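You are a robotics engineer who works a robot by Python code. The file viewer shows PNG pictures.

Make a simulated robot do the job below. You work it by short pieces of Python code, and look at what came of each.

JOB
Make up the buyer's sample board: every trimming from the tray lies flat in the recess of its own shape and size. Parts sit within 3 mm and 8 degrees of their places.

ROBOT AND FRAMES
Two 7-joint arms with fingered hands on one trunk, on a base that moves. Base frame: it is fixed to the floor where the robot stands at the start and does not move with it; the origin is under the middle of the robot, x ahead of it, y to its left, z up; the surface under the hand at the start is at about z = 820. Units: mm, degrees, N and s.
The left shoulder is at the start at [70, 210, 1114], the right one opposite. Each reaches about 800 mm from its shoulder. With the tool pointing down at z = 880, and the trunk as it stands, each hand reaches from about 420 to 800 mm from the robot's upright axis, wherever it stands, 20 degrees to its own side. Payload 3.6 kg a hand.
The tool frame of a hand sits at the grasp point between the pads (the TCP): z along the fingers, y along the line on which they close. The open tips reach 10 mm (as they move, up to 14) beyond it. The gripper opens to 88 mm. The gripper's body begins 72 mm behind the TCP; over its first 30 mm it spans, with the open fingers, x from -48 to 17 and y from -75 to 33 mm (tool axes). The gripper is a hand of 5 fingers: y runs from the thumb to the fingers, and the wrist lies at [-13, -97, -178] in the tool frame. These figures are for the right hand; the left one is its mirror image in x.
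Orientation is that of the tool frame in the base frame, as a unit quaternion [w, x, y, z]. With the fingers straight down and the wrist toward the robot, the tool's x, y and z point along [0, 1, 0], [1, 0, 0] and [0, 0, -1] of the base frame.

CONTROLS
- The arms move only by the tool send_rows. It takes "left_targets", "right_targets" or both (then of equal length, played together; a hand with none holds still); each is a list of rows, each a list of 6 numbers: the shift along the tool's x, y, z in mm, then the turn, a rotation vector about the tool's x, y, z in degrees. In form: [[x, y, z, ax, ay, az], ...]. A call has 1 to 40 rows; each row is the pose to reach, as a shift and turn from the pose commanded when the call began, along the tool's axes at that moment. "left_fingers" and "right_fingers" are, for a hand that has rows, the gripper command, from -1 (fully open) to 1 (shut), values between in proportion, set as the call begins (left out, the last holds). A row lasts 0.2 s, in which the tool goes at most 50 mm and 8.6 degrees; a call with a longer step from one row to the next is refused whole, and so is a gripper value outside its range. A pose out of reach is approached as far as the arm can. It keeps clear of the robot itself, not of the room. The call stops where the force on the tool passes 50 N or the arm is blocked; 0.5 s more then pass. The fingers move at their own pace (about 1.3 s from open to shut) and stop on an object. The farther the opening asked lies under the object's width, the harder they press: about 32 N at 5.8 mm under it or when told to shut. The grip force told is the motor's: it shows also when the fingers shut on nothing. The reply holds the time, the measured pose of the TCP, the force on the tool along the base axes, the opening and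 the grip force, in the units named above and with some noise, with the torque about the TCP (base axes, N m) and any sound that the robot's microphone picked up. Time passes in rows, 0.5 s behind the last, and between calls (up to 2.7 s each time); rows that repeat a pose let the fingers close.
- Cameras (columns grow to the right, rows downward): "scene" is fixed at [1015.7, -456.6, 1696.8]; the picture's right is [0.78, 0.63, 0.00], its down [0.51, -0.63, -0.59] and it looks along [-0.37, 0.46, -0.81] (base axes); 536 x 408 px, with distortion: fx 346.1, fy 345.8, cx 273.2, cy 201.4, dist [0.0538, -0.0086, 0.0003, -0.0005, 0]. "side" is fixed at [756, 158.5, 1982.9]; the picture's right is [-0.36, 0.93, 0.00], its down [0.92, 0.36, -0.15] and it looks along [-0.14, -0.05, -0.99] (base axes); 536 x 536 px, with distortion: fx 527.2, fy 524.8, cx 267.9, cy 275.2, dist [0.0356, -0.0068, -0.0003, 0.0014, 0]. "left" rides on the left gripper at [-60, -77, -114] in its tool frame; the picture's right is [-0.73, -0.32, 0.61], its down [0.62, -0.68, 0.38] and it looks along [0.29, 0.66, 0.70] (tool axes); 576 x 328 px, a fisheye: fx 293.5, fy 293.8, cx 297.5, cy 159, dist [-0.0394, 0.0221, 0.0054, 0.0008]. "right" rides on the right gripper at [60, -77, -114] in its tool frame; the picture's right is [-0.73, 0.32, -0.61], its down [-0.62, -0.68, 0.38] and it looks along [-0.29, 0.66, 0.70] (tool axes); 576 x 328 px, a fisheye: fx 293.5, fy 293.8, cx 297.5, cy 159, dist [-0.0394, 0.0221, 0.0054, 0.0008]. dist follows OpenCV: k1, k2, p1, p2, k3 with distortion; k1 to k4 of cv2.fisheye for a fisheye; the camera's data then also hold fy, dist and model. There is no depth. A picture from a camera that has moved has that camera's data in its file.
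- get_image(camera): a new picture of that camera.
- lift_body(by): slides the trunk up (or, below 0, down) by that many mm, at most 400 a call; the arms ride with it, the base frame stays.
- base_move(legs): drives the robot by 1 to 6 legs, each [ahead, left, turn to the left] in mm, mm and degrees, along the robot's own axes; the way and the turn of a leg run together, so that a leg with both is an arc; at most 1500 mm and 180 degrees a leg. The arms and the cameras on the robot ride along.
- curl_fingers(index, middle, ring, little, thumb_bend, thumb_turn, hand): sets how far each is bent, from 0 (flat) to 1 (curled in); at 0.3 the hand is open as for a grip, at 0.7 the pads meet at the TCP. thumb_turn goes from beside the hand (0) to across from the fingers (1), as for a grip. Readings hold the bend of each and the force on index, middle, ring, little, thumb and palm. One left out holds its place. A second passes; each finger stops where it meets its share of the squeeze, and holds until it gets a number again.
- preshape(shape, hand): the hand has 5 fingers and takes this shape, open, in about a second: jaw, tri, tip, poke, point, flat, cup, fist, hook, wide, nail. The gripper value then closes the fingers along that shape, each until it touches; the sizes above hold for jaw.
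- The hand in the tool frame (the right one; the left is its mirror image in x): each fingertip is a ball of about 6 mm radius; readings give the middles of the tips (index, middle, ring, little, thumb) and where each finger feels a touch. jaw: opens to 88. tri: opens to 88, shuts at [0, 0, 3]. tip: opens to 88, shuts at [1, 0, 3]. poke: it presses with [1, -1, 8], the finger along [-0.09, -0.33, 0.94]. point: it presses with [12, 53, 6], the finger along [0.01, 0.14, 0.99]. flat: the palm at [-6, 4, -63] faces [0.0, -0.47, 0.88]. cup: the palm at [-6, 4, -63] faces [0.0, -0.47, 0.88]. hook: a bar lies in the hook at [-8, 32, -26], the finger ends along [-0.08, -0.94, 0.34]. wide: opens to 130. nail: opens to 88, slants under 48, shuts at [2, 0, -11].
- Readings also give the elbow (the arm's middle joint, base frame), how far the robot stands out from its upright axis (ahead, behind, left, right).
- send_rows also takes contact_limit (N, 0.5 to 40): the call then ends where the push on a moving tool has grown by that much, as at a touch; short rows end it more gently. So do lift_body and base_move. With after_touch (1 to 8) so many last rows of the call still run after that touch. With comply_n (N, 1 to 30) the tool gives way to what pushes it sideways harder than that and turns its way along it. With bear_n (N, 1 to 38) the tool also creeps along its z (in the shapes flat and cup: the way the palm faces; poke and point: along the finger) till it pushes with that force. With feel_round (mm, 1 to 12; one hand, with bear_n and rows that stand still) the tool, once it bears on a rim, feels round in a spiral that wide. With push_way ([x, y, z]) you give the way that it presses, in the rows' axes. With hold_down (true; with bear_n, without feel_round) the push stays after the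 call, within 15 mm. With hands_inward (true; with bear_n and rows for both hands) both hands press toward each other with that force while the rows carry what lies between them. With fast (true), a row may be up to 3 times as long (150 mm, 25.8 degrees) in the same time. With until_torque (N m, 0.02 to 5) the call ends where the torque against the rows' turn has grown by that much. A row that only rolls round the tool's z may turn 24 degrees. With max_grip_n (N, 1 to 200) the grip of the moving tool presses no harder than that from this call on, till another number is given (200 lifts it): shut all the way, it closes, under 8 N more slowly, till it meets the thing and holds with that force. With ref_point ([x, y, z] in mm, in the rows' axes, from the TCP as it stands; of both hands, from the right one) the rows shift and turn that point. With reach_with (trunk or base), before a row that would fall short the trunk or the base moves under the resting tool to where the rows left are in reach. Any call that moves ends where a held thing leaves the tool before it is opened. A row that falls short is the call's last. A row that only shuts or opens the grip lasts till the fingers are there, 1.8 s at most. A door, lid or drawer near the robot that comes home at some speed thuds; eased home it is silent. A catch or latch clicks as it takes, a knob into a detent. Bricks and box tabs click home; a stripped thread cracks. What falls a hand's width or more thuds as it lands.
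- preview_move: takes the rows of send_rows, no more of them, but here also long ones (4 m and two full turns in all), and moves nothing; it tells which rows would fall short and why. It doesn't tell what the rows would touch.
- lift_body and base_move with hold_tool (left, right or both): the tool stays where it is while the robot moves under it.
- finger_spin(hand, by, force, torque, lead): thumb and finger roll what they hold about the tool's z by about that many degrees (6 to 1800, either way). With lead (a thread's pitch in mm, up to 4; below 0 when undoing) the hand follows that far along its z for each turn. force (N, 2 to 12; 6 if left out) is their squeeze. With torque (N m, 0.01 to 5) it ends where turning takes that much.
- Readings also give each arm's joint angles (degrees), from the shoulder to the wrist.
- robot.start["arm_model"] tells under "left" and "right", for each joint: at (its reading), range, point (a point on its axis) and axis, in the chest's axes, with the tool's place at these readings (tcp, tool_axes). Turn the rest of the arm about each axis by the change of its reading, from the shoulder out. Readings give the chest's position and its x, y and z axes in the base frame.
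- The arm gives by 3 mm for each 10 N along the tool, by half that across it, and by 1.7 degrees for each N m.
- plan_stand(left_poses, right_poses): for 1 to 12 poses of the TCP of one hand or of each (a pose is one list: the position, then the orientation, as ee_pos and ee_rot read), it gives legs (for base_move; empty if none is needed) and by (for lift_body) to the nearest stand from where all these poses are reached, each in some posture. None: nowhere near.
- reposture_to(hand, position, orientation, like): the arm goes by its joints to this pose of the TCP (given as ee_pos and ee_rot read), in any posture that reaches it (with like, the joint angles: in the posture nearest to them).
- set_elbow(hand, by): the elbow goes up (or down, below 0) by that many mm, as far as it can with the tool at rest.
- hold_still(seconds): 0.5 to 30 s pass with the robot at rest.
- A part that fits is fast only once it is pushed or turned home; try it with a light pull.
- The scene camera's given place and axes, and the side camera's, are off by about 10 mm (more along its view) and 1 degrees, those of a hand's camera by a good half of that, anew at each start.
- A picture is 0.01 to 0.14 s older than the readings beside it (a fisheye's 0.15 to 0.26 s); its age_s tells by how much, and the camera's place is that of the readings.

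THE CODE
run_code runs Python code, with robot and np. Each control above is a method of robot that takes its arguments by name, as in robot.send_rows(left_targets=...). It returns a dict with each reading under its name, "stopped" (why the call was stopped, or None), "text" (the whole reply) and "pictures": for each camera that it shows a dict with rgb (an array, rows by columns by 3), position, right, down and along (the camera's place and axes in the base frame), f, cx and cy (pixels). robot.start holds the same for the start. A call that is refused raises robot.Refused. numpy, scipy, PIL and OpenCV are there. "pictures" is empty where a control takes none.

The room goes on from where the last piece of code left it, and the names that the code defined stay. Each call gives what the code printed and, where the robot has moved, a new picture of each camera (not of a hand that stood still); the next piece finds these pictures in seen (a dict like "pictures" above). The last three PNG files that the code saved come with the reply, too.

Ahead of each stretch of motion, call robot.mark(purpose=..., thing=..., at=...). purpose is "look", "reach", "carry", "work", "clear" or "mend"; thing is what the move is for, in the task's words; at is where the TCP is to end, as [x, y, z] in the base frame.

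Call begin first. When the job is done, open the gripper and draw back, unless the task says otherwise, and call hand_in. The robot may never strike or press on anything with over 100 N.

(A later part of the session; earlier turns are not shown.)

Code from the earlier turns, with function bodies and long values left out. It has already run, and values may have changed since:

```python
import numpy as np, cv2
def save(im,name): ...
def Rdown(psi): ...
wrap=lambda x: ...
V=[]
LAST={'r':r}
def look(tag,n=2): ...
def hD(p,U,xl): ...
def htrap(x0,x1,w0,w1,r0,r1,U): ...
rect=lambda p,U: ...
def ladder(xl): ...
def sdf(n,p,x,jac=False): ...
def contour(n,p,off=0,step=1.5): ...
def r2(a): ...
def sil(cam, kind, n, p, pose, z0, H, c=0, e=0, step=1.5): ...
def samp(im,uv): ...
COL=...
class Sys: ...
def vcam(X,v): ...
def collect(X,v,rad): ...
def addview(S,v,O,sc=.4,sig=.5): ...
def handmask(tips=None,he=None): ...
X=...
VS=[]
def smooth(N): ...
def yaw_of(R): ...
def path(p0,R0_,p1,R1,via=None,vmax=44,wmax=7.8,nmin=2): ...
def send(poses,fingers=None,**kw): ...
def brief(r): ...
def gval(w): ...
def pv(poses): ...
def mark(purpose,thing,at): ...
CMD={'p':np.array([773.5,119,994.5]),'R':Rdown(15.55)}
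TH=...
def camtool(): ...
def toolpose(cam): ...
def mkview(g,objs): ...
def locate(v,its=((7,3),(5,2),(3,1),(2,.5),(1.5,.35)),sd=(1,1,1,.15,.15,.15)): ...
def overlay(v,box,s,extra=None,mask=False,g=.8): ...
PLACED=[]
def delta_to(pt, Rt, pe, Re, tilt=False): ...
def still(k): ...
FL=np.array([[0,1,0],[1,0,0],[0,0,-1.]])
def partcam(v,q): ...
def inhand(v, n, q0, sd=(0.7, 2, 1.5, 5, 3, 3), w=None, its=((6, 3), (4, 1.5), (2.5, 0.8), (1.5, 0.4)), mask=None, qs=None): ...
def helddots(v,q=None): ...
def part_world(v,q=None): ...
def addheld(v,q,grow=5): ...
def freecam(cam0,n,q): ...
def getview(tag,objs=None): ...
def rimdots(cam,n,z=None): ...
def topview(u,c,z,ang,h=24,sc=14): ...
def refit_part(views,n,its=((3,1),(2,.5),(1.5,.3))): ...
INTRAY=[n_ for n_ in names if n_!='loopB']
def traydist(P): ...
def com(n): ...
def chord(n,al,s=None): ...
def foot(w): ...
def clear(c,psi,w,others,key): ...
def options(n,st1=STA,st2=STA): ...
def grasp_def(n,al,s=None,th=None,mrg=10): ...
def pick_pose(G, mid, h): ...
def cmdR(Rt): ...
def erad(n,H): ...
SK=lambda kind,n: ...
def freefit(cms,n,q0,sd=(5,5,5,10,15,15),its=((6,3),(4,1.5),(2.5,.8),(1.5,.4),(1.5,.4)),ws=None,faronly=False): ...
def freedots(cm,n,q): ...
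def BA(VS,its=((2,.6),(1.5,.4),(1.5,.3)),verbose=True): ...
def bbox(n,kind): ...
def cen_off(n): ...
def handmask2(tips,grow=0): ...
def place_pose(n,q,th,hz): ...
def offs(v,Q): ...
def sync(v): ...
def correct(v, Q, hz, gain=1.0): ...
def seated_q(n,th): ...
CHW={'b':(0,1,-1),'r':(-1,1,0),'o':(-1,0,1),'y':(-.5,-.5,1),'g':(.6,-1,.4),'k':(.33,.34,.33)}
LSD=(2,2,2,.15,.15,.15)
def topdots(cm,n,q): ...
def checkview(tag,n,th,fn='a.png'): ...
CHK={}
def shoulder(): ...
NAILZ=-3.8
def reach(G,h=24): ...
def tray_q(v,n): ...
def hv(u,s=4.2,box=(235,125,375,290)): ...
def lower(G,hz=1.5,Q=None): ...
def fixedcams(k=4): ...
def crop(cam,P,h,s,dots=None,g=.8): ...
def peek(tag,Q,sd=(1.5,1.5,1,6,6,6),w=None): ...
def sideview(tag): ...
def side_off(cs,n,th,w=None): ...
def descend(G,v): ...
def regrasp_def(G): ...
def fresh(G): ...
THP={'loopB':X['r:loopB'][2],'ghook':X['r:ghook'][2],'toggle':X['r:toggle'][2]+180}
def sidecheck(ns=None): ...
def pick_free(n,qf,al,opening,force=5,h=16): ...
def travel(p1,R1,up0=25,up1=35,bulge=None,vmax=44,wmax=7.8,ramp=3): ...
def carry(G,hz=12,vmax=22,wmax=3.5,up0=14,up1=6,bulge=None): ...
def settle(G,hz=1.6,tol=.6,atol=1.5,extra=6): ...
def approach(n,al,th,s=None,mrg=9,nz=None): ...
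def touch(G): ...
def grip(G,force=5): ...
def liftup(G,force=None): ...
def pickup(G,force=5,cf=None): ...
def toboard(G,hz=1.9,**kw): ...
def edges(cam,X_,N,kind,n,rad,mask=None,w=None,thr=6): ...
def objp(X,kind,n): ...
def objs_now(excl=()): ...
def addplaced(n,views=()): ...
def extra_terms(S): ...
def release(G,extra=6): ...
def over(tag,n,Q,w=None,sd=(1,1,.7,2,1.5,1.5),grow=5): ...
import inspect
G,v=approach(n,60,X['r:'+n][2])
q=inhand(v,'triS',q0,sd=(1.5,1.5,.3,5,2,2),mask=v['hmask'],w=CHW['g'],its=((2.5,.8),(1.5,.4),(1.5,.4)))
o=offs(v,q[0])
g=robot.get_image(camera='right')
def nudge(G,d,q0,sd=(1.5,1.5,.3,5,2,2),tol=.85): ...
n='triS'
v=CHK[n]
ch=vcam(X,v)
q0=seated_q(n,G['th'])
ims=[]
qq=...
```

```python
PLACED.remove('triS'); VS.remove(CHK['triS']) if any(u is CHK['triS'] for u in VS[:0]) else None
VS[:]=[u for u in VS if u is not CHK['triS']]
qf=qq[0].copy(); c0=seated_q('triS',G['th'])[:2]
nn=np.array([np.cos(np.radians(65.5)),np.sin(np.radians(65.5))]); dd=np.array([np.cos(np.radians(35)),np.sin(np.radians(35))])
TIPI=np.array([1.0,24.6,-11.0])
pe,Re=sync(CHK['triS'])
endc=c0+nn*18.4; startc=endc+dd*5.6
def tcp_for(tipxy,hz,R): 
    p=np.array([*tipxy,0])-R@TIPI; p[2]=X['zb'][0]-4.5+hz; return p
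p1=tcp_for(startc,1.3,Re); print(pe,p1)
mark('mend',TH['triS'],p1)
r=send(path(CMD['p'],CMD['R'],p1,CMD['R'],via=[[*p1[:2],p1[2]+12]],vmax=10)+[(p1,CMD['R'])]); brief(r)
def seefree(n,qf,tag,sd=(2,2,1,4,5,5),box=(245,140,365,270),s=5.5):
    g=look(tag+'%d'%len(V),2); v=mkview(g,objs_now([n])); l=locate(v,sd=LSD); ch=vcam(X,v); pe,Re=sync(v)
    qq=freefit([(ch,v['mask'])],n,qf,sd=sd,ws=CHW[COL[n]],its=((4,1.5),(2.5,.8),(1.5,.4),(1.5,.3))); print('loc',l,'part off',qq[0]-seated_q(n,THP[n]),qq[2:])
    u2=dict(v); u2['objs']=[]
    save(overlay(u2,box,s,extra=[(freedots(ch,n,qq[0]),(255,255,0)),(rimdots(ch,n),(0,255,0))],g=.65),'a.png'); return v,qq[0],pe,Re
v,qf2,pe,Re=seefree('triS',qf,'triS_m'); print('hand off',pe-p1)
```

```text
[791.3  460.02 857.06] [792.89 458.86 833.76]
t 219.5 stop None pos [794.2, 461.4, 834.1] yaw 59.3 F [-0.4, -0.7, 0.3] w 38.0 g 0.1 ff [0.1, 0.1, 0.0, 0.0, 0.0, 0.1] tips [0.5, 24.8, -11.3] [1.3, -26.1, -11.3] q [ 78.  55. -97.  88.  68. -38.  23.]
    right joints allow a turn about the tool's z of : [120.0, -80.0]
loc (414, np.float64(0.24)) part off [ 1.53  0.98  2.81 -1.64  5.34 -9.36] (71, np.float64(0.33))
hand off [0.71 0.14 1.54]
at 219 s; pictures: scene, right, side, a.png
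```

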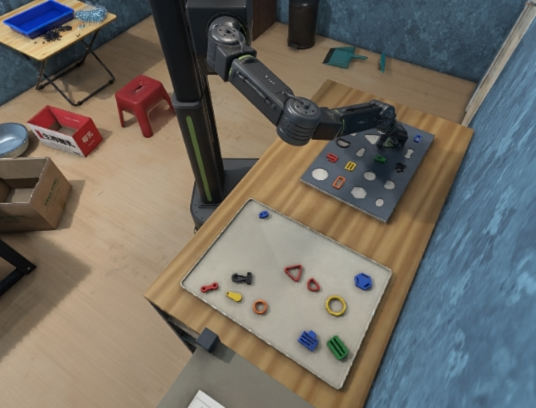

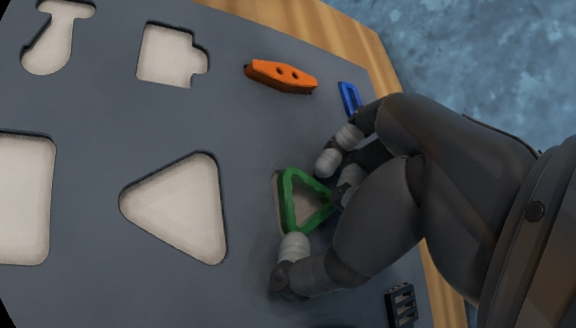

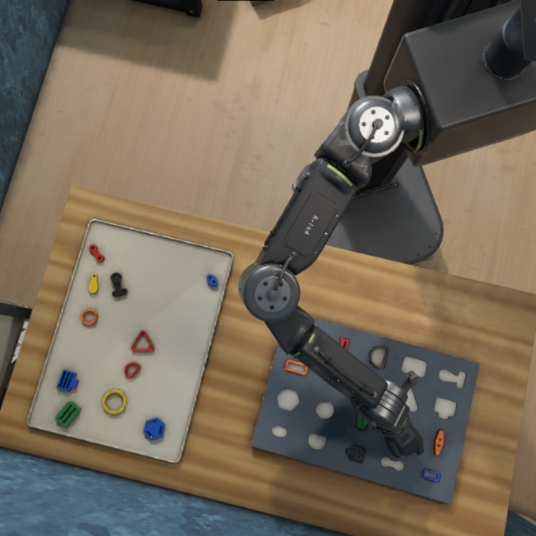

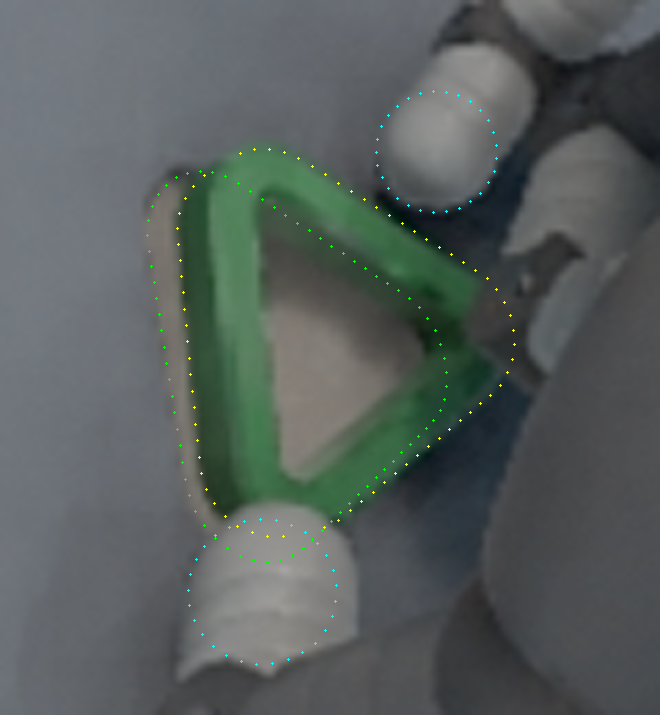

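```python
pa=tcp_for(startc-dd*1.0,0.9,Re); pb=tcp_for(endc-dd*.3,0.7,Re)
mark('mend',TH['triS'],pb)
r=send([(pa,CMD['R'])]+[(pa+(pb-pa)*t,CMD['R']) for t in (.35,.7,1,1)]); brief(r)
v,qf2,pe,Re=seefree('triS',seated_q('triS',G['th'])+[.3,.2,.5,0,0,0],'triS_m'); print('hand off',pe-pb)
```

```text
t 220.8 stop None pos [789.5, 458.2, 834.3] yaw 59.1 F [0.4, 0.8, 4.1] w 39.1 g 0.1 ff [4.1, 0.0, 0.0, 0.0, 0.1, 0.0] tips [0.7, 26.2, -10.6] [1.3, -26.1, -11.3] q [ 79.  56. -99.  90.  67. -37.  26.]
    right_touch : [[2.5, 23.7, -4.1], None, None, None, None]
    right joints allow a turn about the tool's z of : [120.0, -80.0]
loc (414, np.float64(0.23)) part off [ 1.06  0.59  2.09 -1.47  4.72  1.4 ] (58, np.float64(0.28))
hand off [0.21 0.48 0.08]
at 221 s; pictures: scene, right, side, a.png
```

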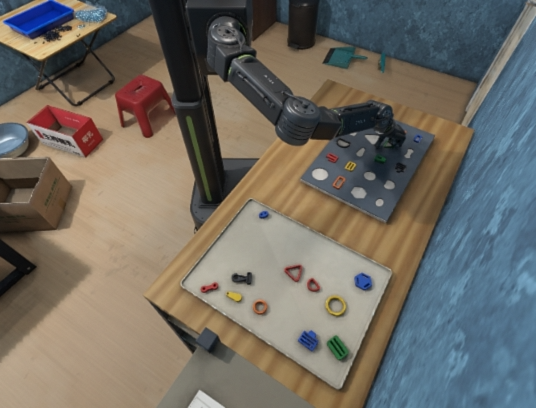

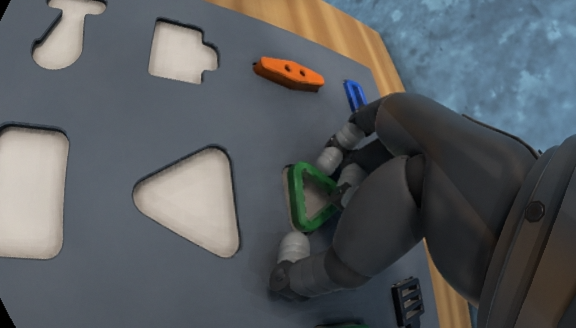

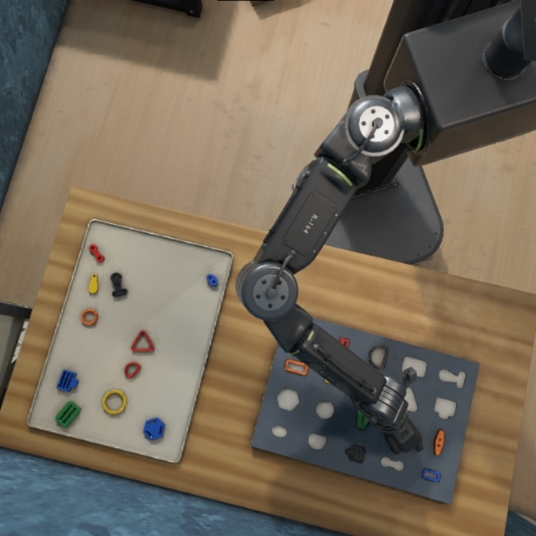

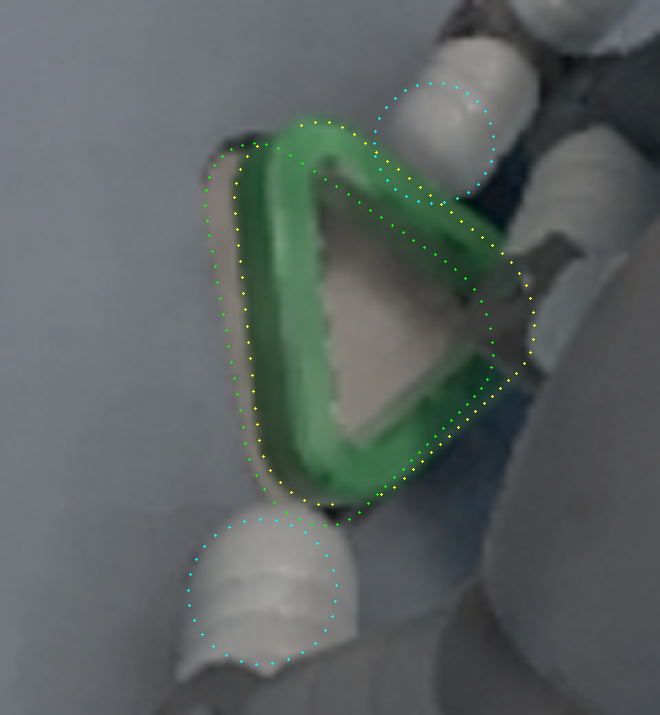

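```python
pb=pe+np.array([*(-dd*1.2),1.4]); mark('mend',TH['triS'],pb)
r=send([(pe+[0,0,1.4],CMD['R']),(pb,CMD['R']),(pb,CMD['R']),(pb,CMD['R'])]); brief(r)
v,qf2,pe,Re=seefree('triS',seated_q('triS',G['th'])+[.3,.2,.5,0,0,0],'triS_m'); print('hand off',pe-pb)
```

```text
t 221.9 stop None pos [788.3, 456.8, 833.7] yaw 59.1 F [0.6, 0.7, 2.4] w 38.1 g 0.0 ff [2.3, 0.1, 0.1, 0.1, 0.1, 0.0] tips [1.0, 25.6, -10.7] [1.3, -26.1, -11.3] q [ 79.  56. -99.  91.  67. -37.  26.]
    left_mean force : [0.01, 0.07, -0.32]
    right_mean force : [0.14, 0.09, 1.91]
    right_touch : [[3.8, 21.8, -4.3], None, None, None, None]
    right joints allow a turn about the tool's z of : [120.0, -80.0]
loc (418, np.float64(0.21)) part off [-0.03 -0.38  0.72  1.44  0.91 -0.29] (66, np.float64(0.33))
hand off [ 0.11 -0.48 -1.6 ]
at 222 s; pictures: scene, side, a.png
```

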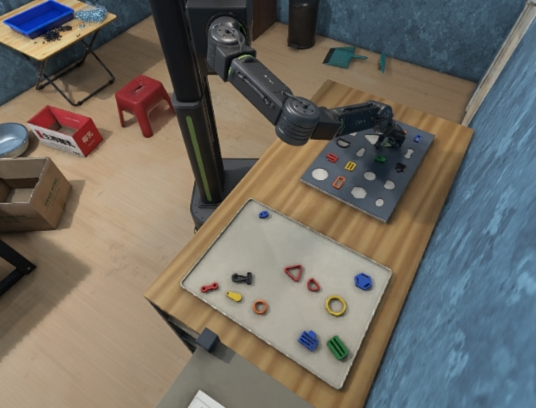

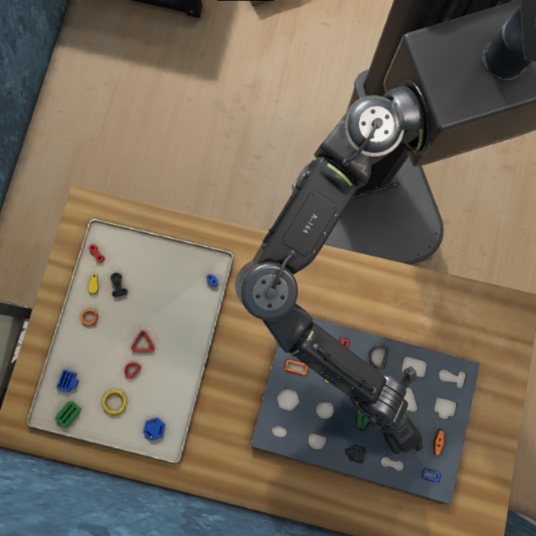

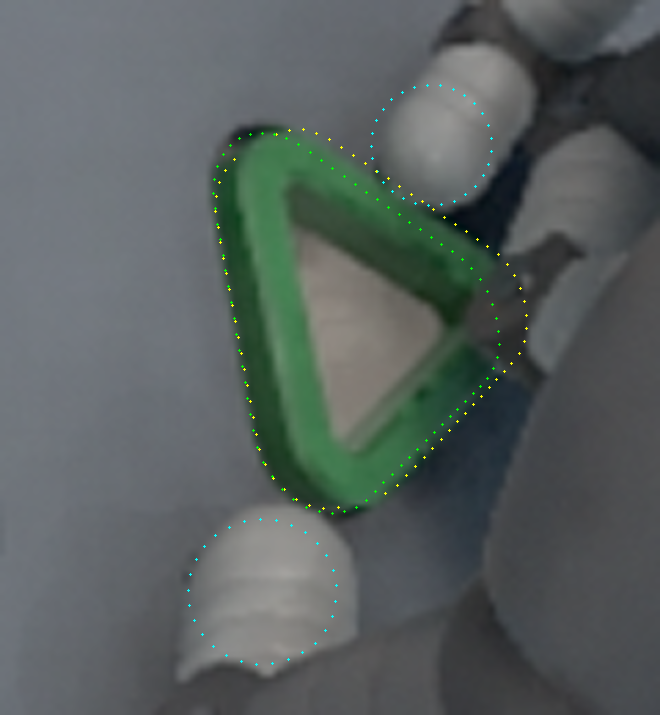

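```python
p=CMD['p'].copy(); off=np.array([*(dd*1.0),0]); mark('clear',TH['triS'],p+off+[0,0,24])
r=send([(p+off+[0,0,z],CMD['R']) for z in (5,14,24,24)]); brief(r)
n='triS'; PLACED.append(n); v=checkview(n+'_r%d'%len(V),n,G['th']); sync(v); print(addplaced(n,[v])); VS.append(v)
```

```text
t 223.0 stop None pos [787.0, 457.0, 857.1] yaw 59.3 F [-0.5, 0.7, 0.6] w 38.7 g 0.0 ff [0.1, 0.0, 0.0, 0.1, 0.0, 0.0] tips [1.0, 24.5, -9.9] [1.3, -26.1, -11.3] q [ 81.  57. -98.  93.  69. -40.  25.]
    right joints allow a turn about the tool's z of : [120.0, -80.0]
if seated: offset [-0.71 -0.67] turn 1.7 (58, np.float64(0.2)) loc (456, np.float64(0.2)) (on the rim it would seem shifted by [1.94 0.83] )
[-0.5  -0.62  0.91]
at 223 s; pictures: scene, right, side, a.png
```

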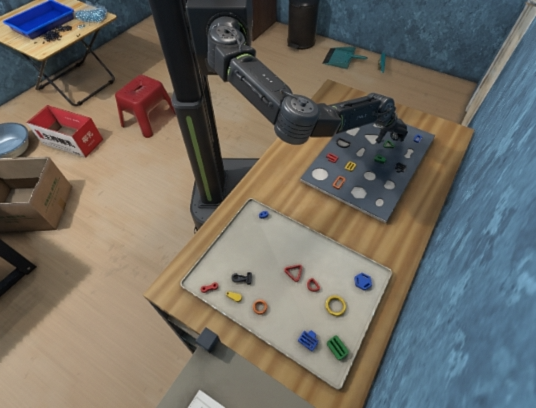

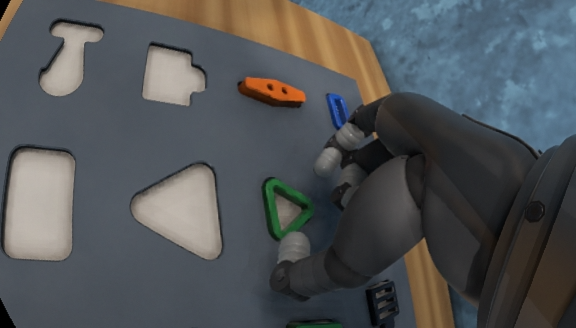

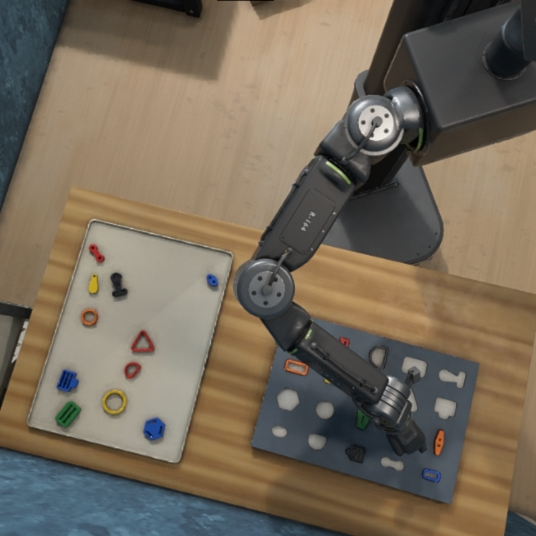

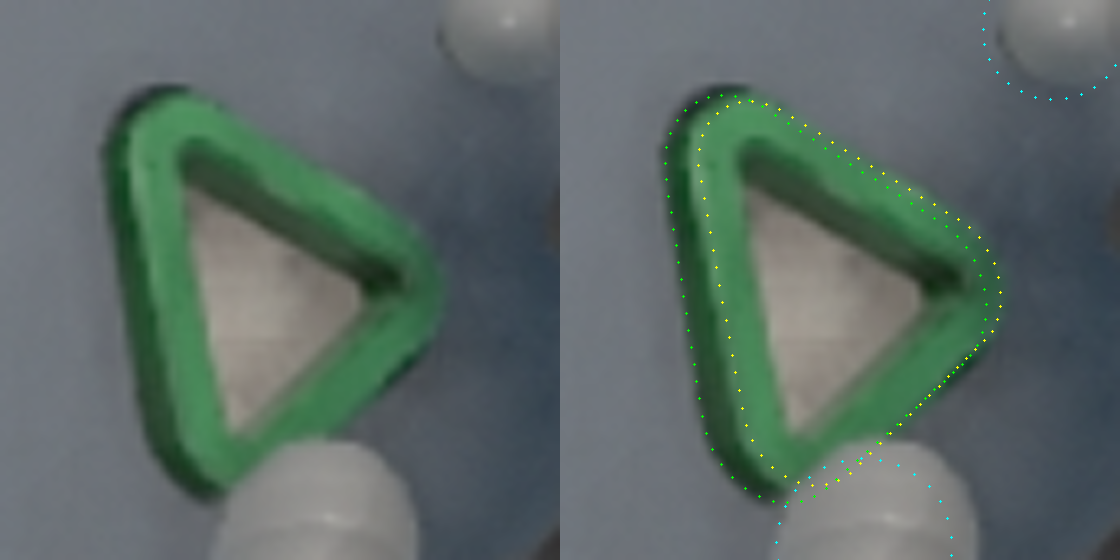

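```python
def carry(G,hz=12,vmax=22,wmax=3.5,up0=14,up1=6,bulge=None):
    n=G['n']; pt,Rt=place_pose(n,G['Q'],G['th'],hz); ps=travel(pt,Rt,up0=up0,up1=up1,vmax=vmax,wmax=wmax,ramp=5,bulge=bulge)
    if ps is None: return None
    t0=LAST['r']['time_s']; mark('carry',TH[n],pt); r=send(ps); brief(r); print('rows',len(ps),'took %.1f'%(r['time_s']-t0-.5))
    if r['stopped']: return None
    v=over(n+'_ph',n,G['Q'],sd=(1.2,2,.2,4.5,2.5,2.5)); VS.append(v); G['vp']=v
    BA(VS,its=((1.5,.35),),verbose=False); inhand(v,n,pinz(G,v['q']),sd=(1,1,.2,2.5,2,2),mask=v['hmask'],w=CHW[COL[n]],its=((1.5,.4),)); return v
def pinz(G,q): q=np.array(q,float); q[2]=G['Q'][2]; return q
def lower(G,hz=1.5,Q=None):
    n=G['n']; v=G['vp']; Q=v['q'] if Q is None else Q; p1,R1=correct(v,Q,hz); mark('carry',TH[n],p1)
    dz=CMD['p'][2]-p1[2]
    r=send((path(CMD['p'],CMD['R'],p1,R1,via=[[*p1[:2],p1[2]+dz/2]],vmax=8) if dz>4 else [(p1,R1)])+[(p1,R1)]); brief(r)
    v=over(n+'_p',n,pinz(G,Q),sd=(1,1,.2,2,1.5,1.5)); G['vp']=v; return v
def grip(G,force=5):
    n=G['n']; VS.append(G['vt']); r=send(still(1),1.0,bear_n=3,max_grip_n=force); brief(r); print('part width %.1f'%G['w'])
    g=look(n+'_c%d'%len(V),2); INTRAY.remove(n); v=mkview(g,objs_now()); v['held']=n
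    BA(VS,its=((1.5,.4),(1.5,.3)),verbose=False); X['v:'+v['id']]=X['v:'+G['vt']['id']].copy()
    q0=tray_q(v,n); addheld(v,q0,8); locate(v,sd=LSD); q0=tray_q(v,n); sync(v)
    best=None
    for its in (((6,3),(4,1.5),(2.5,.8),(1.5,.4)),((3,1.),(2.5,.8),(1.5,.4),(1.5,.4))):
        q=inhand(v,n,q0,sd=(3,2,.4,6,4,4),mask=v['hmask'],its=its); sc=q[3]-.01*q[2]
        if best is None or sc<best[0]: best=(sc,q)
    q=best[1]; v['q']=q[0]; print('before',q0,'\nheld  ',q[0],q[2:],'H',X['h:'+n]); G['vc']=v; return v
def liftup(G,force=None):
    n=G['n']; mark('carry',TH[n],CMD['p']+[0,0,22]); r=send([(CMD['p']+[0,0,z],CMD['R']) for z in (6,14,22,22)],**({} if force is None else {'max_grip_n':force})); brief(r)
    if r['stopped']: return None
    q0=G['vc']['q']; g=look(n+'_l%d'%len(V),2); v=mkview(g,objs_now()); v['held']=n; addheld(v,q0); locate(v,sd=LSD)
    q=inhand(v,n,q0,sd=(1,1,.4,4,3,3),mask=v['hmask'],its=((3,1.),(2.5,.8),(1.5,.4),(1.5,.4))); print('lifted',q[0],q[2:]); G['vl']=v; G['Q']=q[0]; sync(v); return v
print(NAILZ)
n='triL'
G,v=approach(n,240,X['r:'+n][2]-240,mrg=8)
if v is not None: save(G['im'],'a.png')
```

```text
-3.8
w 44.0 psi -38 -> 66 tray [] board []
t 227.3 stop None pos [825.5, -111.0, 849.8] yaw -37.9 F [0.3, 0.0, -0.3] w 51.3 g 0.1 ff [0.1, 0.0, 0.1, 0.0, 0.1, 0.0] tips [0.4, 31.8, -8.1] [0.5, -31.4, -9.3] q [  78.  108. -107.   88.   54.  -47.   79.]
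    right joints allow a turn about the tool's z of : [50.0, -30.0]
loc (585, np.float64(0.2)) [ 0.95  0.26  0.12  0.    0.07 -0.02] hand off by [1.61 0.08 3.28]
H [7.76 0.86] w 44.0
at 227 s; pictures: scene, right, side, a.png
```

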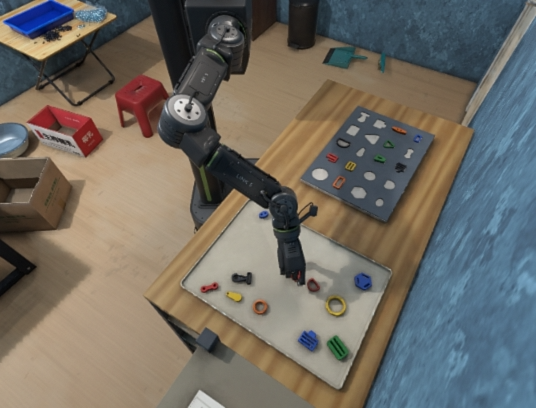

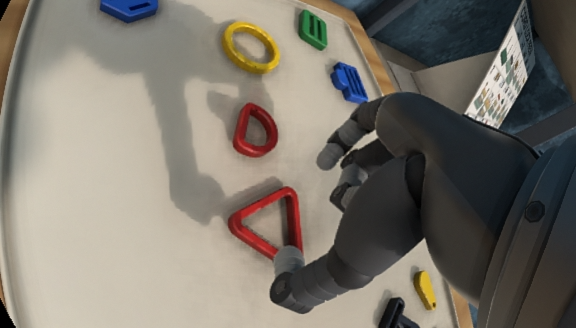

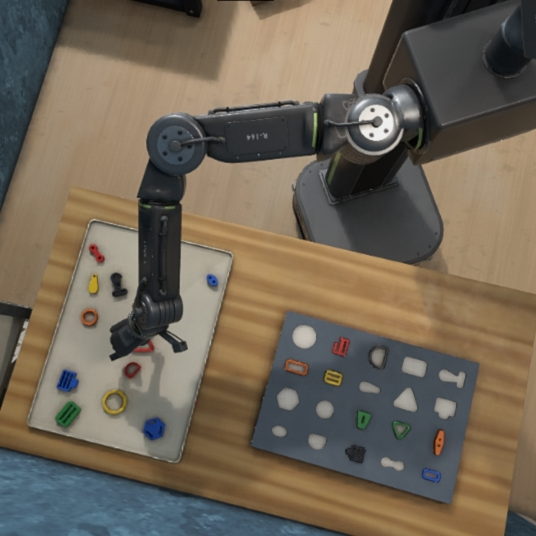

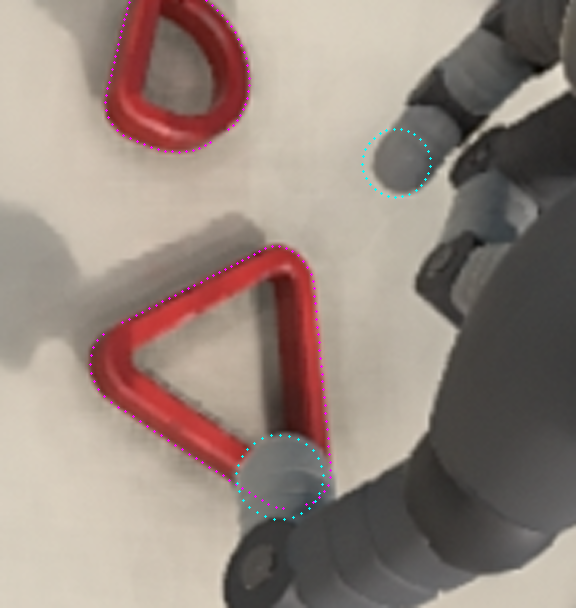

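```python
def descend(G,v,mx=1.6):
    n=G['n']; pe,Re=sync(v); wide=G['open']>47.5; nz=G.get('nz',NAILZ+(2.3 if wide else 0))
    pt,Rt=pick_pose(G,np.array([mx,0,nz]),0.2); p1,R1=delta_to(pt,Rt,pe,Re)
    mark('reach',TH[n],pt)
    r=send(path(CMD['p'],CMD['R'],p1,R1,via=[[*p1[:2],p1[2]+14]],vmax=12))
    r=send(still(5),gval(G.get('open2',46.5)),bear_n=2.5,max_grip_n=5) if wide else send(still(4),bear_n=2.5); brief(r)
    g=look(n+'_t%d'%len(V),2); v=mkview(g,objs_now()); l=locate(v,sd=LSD); pe,Re=sync(v); d=pe-[*pt[:2],X['zt'][0]]
    print('loc',l,'hand off by (ahead,left,z)',FL@Re.T@d,'yaw %.1f'%wrap(yaw_of(Re)-yaw_of(Rt))); G['vt']=v; return v
v=touch(G)
```

```text
t 230.2 stop None pos [823.5, -112.0, 819.3] yaw -37.9 F [0.3, -0.5, 1.4] w 41.3 g 1.2 ff [2.8, 0.0, 0.0, 0.1, 2.0, 0.1] tips [0.4, 26.4, -10.8] [0.5, -26.6, -11.0] q [  77.  106. -112.   85.   51.  -42.   84.]
    left_mean force : [0.18, 0.04, 0.01]
    right_mean force : [0.03, 0.02, 0.85]
    right_touch : [[2.3, 23.3, -8.3], None, None, None, [0.5, -21.6, -9.8]]
    right joints allow a turn about the tool's z of : [80.0, -20.0]
loc (403, np.float64(0.22)) hand off by (ahead,left,z) [-1.37  1.15 -4.78] yaw 0.2
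at 230 s; pictures: scene, right, side, a.png
```

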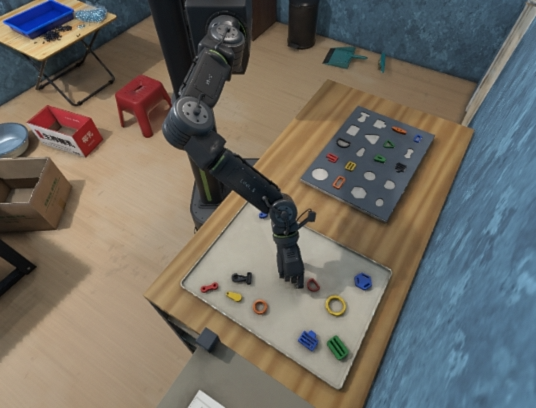

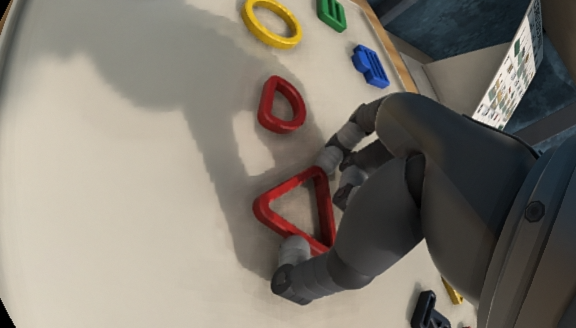

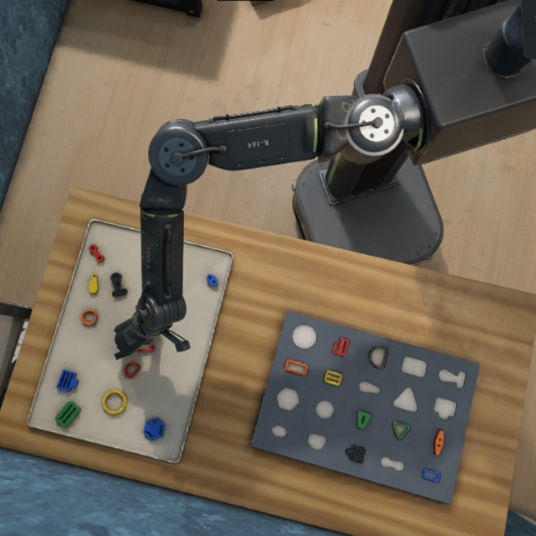

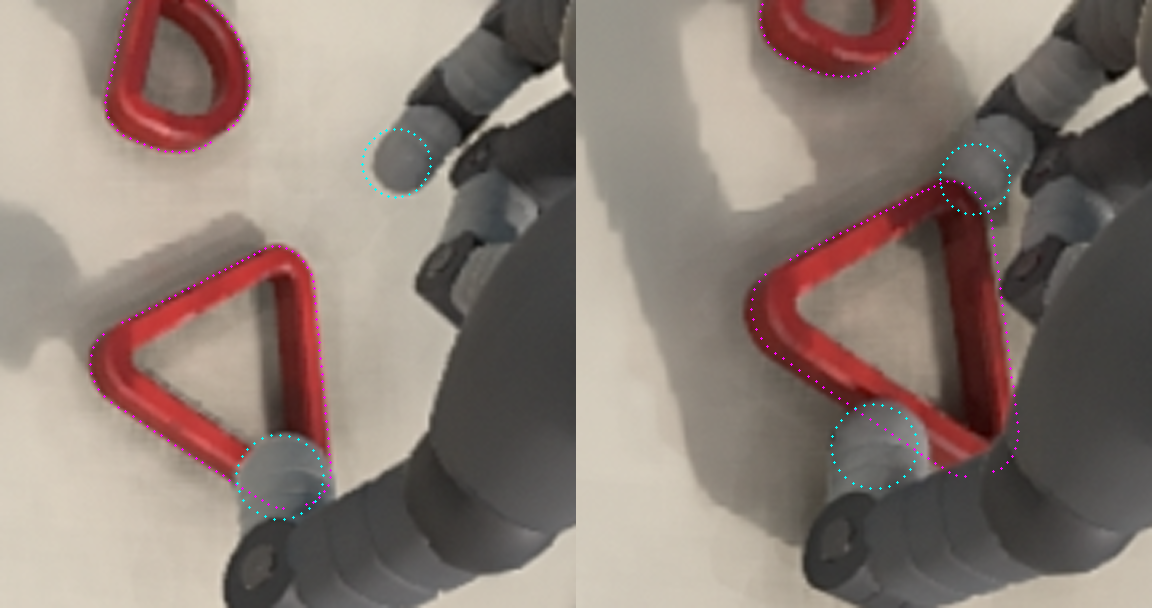

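```python
G['vt']['objs']=[o for o in G['vt']['objs'] if o[1]!='triL' or o[0]!='p']; print(locate(G['vt'],sd=LSD))
ok=pickup(G,4,3); print(ok)
```

```text
(375, np.float64(0.2))
t 231.3 stop None pos [823.7, -112.0, 818.8] yaw -37.9 F [-0.7, 1.1, 2.4] w 40.9 g 5.0 ff [4.1, 0.0, 0.0, 0.1, 5.3, 0.1] tips [1.4, 25.6, -10.8] [0.1, -25.7, -11.3] q [  77.  105. -112.   85.   51.  -42.   84.]
    right_touch : [[1.4, 22.0, -9.7], None, None, None, [-0.1, -21.6, -9.2]]
    right joints allow a turn about the tool's z of : [80.0, -20.0]
part width 44.0
before [ -3.67   0.54   9.19 119.85   0.     0.  ] 
held   [ -4.02   1.83   9.11 122.57  -0.47   0.08] (64, np.float64(0.27)) H [7.78 0.86]
t 232.4 stop None pos [825.0, -112.1, 840.2] yaw -37.9 F [0.1, 0.2, -0.2] w 40.5 g 2.9 ff [2.6, 0.1, 0.0, 0.0, 2.5, 0.0] tips [1.4, 25.6, -10.8] [1.0, -27.1, -11.0] q [  77.  108. -108.   87.   53.  -45.   81.]
    right_touch : [[2.5, 22.2, -11.7], None, None, None, [1.2, -22.4, -10.7]]
    right joints allow a turn about the tool's z of : [50.0, -30.0]
lifted [ -4.99   1.96   8.89 122.04  -0.59   1.91] (67, np.float64(0.31))
True
at 232 s; pictures: scene, right, side, a.png
```

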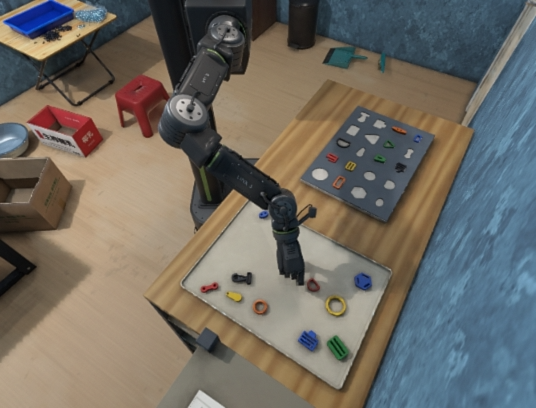

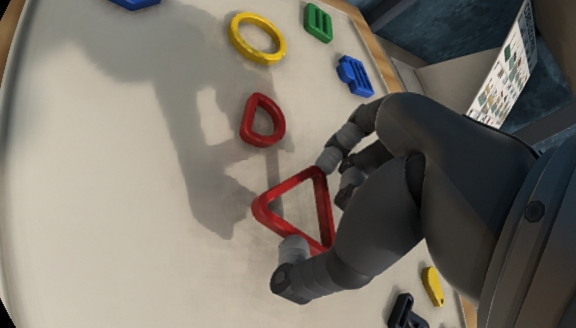

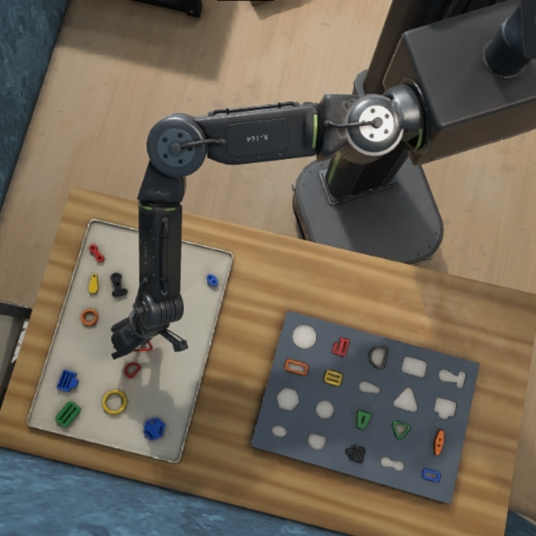

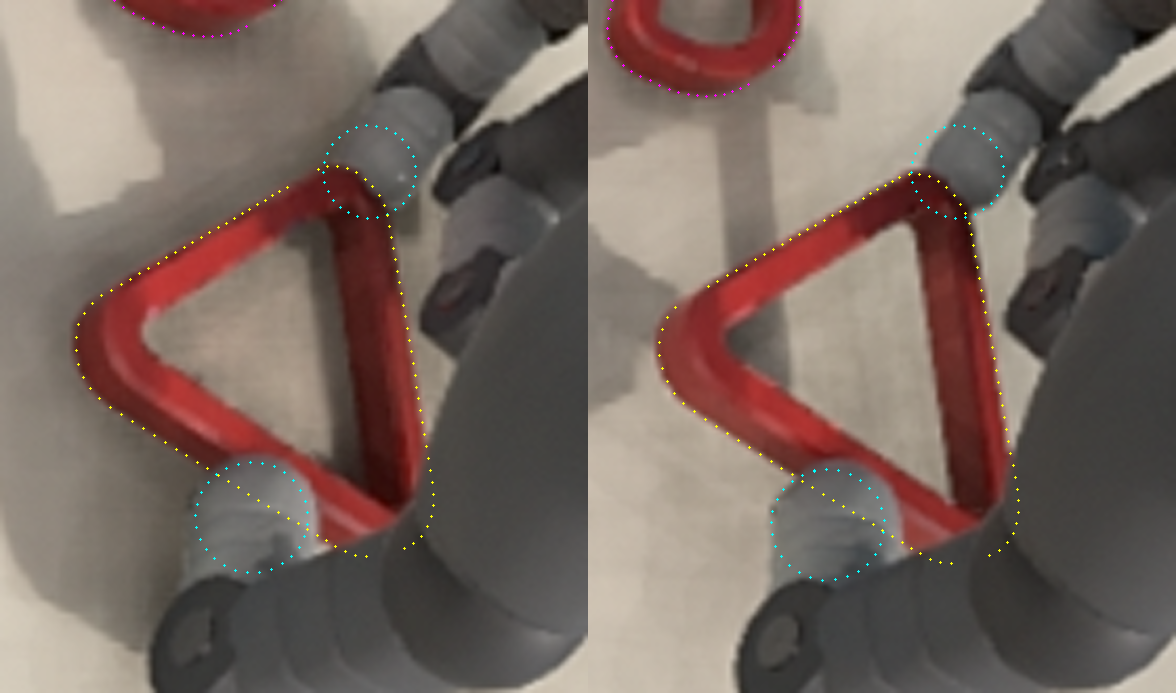

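```python
v=toboard(G,hz=2.2)
```

```text
t 238.6 stop stopped in row 30 (right hand): the held thing left the tool; the commanded pose is now the measured one pos [748.7, 382.3, 847.8] yaw 50.2 F [0.6, -1.0, -0.5] w 30.4 g 0.0 ff [0.0, 0.0, 0.0, 0.0, 0.0, 0.1] tips [1.9, 19.2, -11.0] [0.6, -21.7, -10.7] q [ 78.  71. -99. 111.  51. -42.  46.]
    right joints allow a turn about the tool's z of : [130.0, -110.0]
    stopped in row 30 (right hand) : the held thing left the tool; the commanded pose is now the measured one
rows 35 took 5.7
at 239 s; pictures: scene, right, side
```

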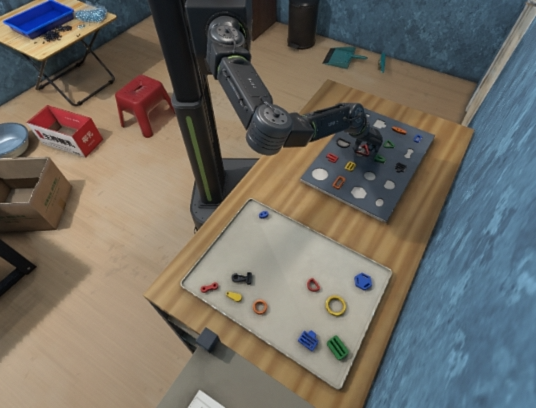

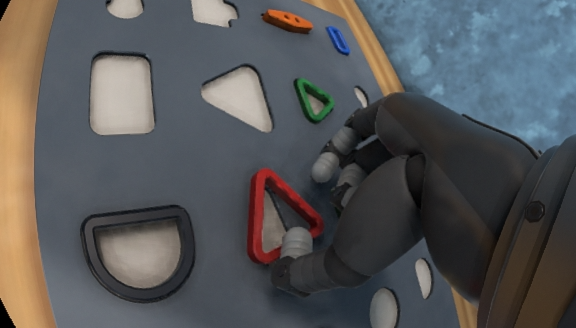

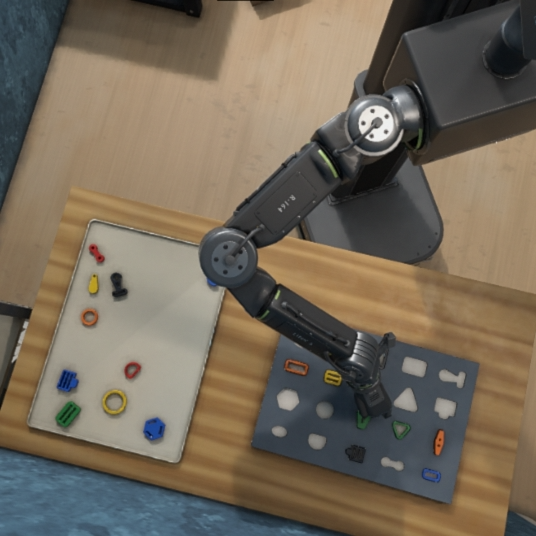

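```python
n='triL'; r=LAST['r']; print(r['right_ee_pos'],CMD['p'])
g=look('triL_d%d'%len(V),3); v=mkview(g,objs_now()); print(locate(v,sd=LSD)); ch=vcam(X,v); pe,Re=sync(v); CMD['R']=Re.copy(); print(pe,yaw_of(Re),Re[:,2])
zc=X['zb'][0]+7.0
pts=np.array([ch.hit(np.array([u],float),zc)[0] for u in [(265,178),(316,224),(265,252)]]); print(pts,pts.mean(0))
c=pts.mean(0); a0=np.degrees(np.arctan2(*(pts[1]-c)[[1,0]]))
qq=freefit([(ch,v['mask'])],n,[c[0],c[1],X['zb'][0]+3.9,a0,0,0],sd=(4,4,.5,10,3,3),ws=CHW['r']); print(qq); qf=qq[0]
save(overlay(v,(230,150,350,280),6,extra=[(freedots(ch,n,qf),(255,255,0))],g=.65),'a.png')
```

```text
[748.7, 382.3, 847.8] [736.86 458.38 844.04]
(598, np.float64(0.25))
[747.35 380.37 845.87] 50.18439910062308 [-0.  0. -1.]
[[732.41 398.51 844.04]
 [759.39 371.31 844.04]
 [723.36 361.7  844.04]] [738.39 377.17 844.04]
(array([738.53, 378.28, 841.59, -15.91,   0.49,  -0.76]), array([0.24, 0.1 , 0.34, 0.37, 0.66, 0.46]), 116, np.float64(0.21))
at 240 s; pictures: a.png
```

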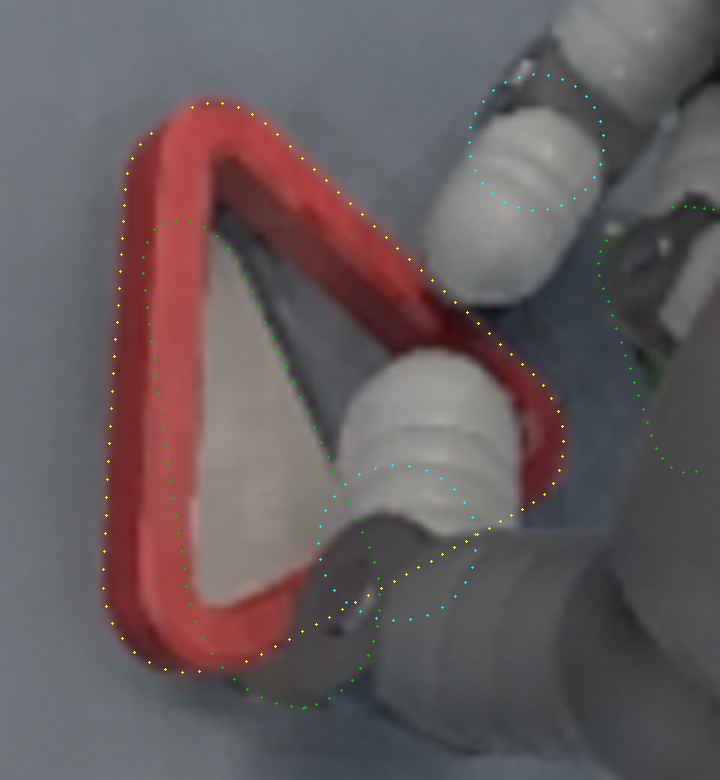

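```python
n='triL'; G=grasp_def(n,60,th=X['r:'+n][2]-120,mrg=8); G['s']=None
qf[4:]=0; qf[2]=X['zb'][0]+X['h:'+n][0]/2
def free_pose(G,qf,mid,h,zs):
    Rt=Rdown(qf[3]+G['al']); c=qf[:2]+r2(qf[3])@(G['cc']-cen_off(G['n'])); return np.array([*c,zs+h])-Rt@np.array(mid,float),Rt
print(cen_off(n),G)
pt,Rt=free_pose(G,qf,[.9,0,NAILZ+2.3],15,X['zb'][0]); print(pt,yaw_of(Rt))
mark('mend',TH[n],pt)
ps=path(CMD['p'],CMD['R'],pt,Rt,via=[[*CMD['p'][:2],pt[2]]],vmax=8,nmin=4)+[(pt,Rt)]; print(pv(ps)[:60])
r=send(ps,gval(52),max_grip_n=200); brief(r)
g=look('triL_d%d'%len(V),2); v=mkview(g,objs_now()); print(locate(v,sd=LSD)); ch=vcam(X,v); pe,Re=sync(v); print(pe-pt)
qq=freefit([(ch,v['mask'])],n,qf,sd=(3,3,.15,4,.1,.1),ws=CHW['r'],its=((3,1),(2.5,.8),(1.5,.4),(1.5,.4))); print(qq); qf=qq[0]
save(overlay(v,(220,130,370,300),4.5,extra=[(freedots(ch,n,qf),(255,255,0))],g=.65),'a.png')
```

```text
[0. 0.] {'n': 'triL', 'al': 60, 'cc': array([-2.71, -4.24]), 'w': np.float64(44.000000000000625), 'open': np.float64(52.000000000000625), 'th': np.float64(-54.39421694148332), 's': None}
[735.38 374.29 850.54] 44.09071066403103
every row is in reach
t 240.8 stop None pos [736.3, 375.8, 852.6] yaw 43.9 F [-0.7, 0.8, -0.2] w 51.1 g 0.0 ff [0.1, 0.1, 0.0, 0.1, 0.1, 0.1] tips [0.3, 32.1, -9.2] [-0.5, -32.8, -8.8] q [ 77.  72. -98. 116.  45. -49.  57.]
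    right joints allow a turn about the tool's z of : [40.0, -130.0]
(649, np.float64(0.24))
[0.45 0.21 0.28]
(array([738.84, 378.32, 841.1 , -16.61,   0.01,  -0.03]), array([0.12, 0.09, 0.14, 0.32, 0.1 , 0.1 ]), 124, np.float64(0.58))
at 241 s; pictures: scene, right, side, a.png
```

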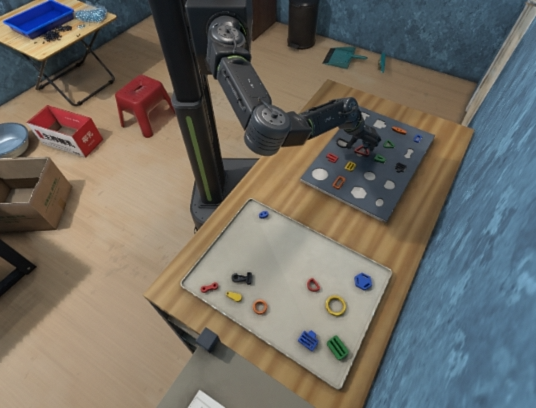

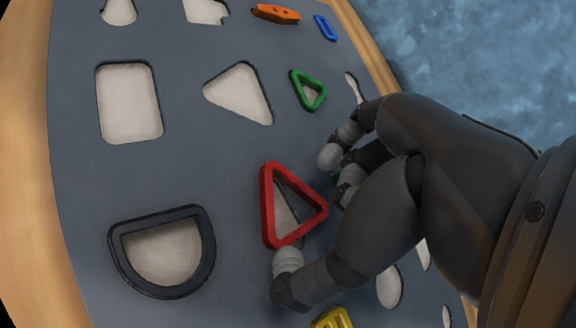

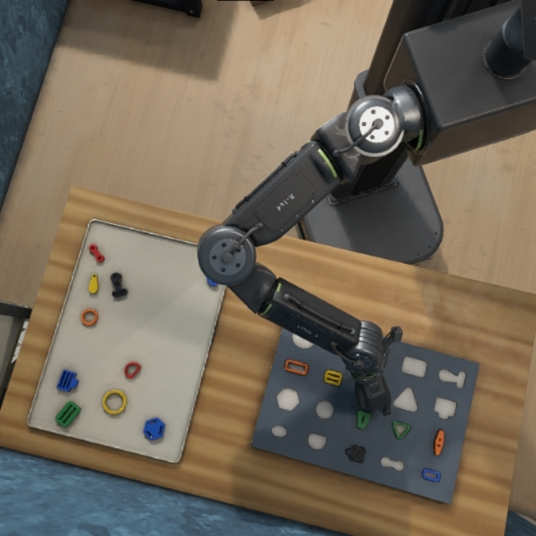

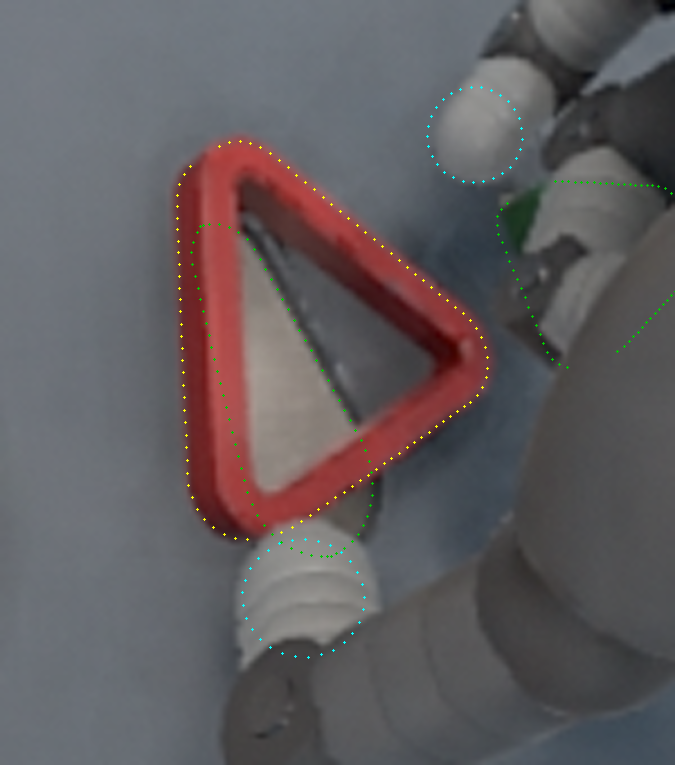

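```python
qq=freefit([(ch,v['mask'])],n,qf,sd=(3,3,1,4,.1,.1),ws=CHW['r'],its=((3,1),(2.5,.8),(1.5,.4),(1.5,.4))); print(qq,X['zb']); qf=qq[0]
zs=X['zb'][0]+.8
pt,Rt=free_pose(G,qf,[.9,0,NAILZ+2.3],.3,zs); p1,R1=delta_to(pt,Rt,pe,Re); mark('mend',TH[n],pt)
r=send(path(CMD['p'],CMD['R'],p1,R1,via=[[*p1[:2],p1[2]+8]],vmax=8)+[(p1,R1)]); brief(r)
g=look('triL_d%d'%len(V),2); v=mkview(g,objs_now()); print(locate(v,sd=LSD)); ch=vcam(X,v); pe,Re=sync(v); print('hand off',FL@Re.T@(pe-pt))
qq=freefit([(ch,v['mask'])],n,qf,sd=(1,1,.5,2,.1,.1),ws=CHW['r'],its=((3,1),(2.5,.8),(1.5,.4),(1.5,.4))); print(qq); qf=qq[0]
save(overlay(v,(220,130,370,300),4.5,extra=[(freedots(ch,n,qf),(255,255,0))],g=.65),'a.png')
```

```text
(array([737.38, 377.87, 843.14, -16.01,  -0.  ,  -0.05]), array([0.24, 0.09, 0.31, 0.29, 0.1 , 0.1 ]), 131, np.float64(0.27)) [837.04]
t 242.4 stop None pos [732.7, 374.1, 836.9] yaw 43.6 F [0.1, -0.1, -0.4] w 51.1 g 0.1 ff [0.0, 0.1, 0.0, 0.1, 0.0, 0.0] tips [0.3, 32.1, -9.2] [-0.5, -32.8, -8.8] q [ 75.  71. -98. 115.  42. -48.  59.]
    right joints allow a turn about the tool's z of : [40.0, -30.0]
(555, np.float64(0.24))
hand off [-0.91  0.37 -0.52]
(array([737.41, 378.06, 842.97, -16.15,  -0.01,  -0.05]), array([0.24, 0.11, 0.3 , 0.31, 0.1 , 0.1 ]), 91, np.float64(0.28))
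at 242 s; pictures: scene, right, side, a.png
```

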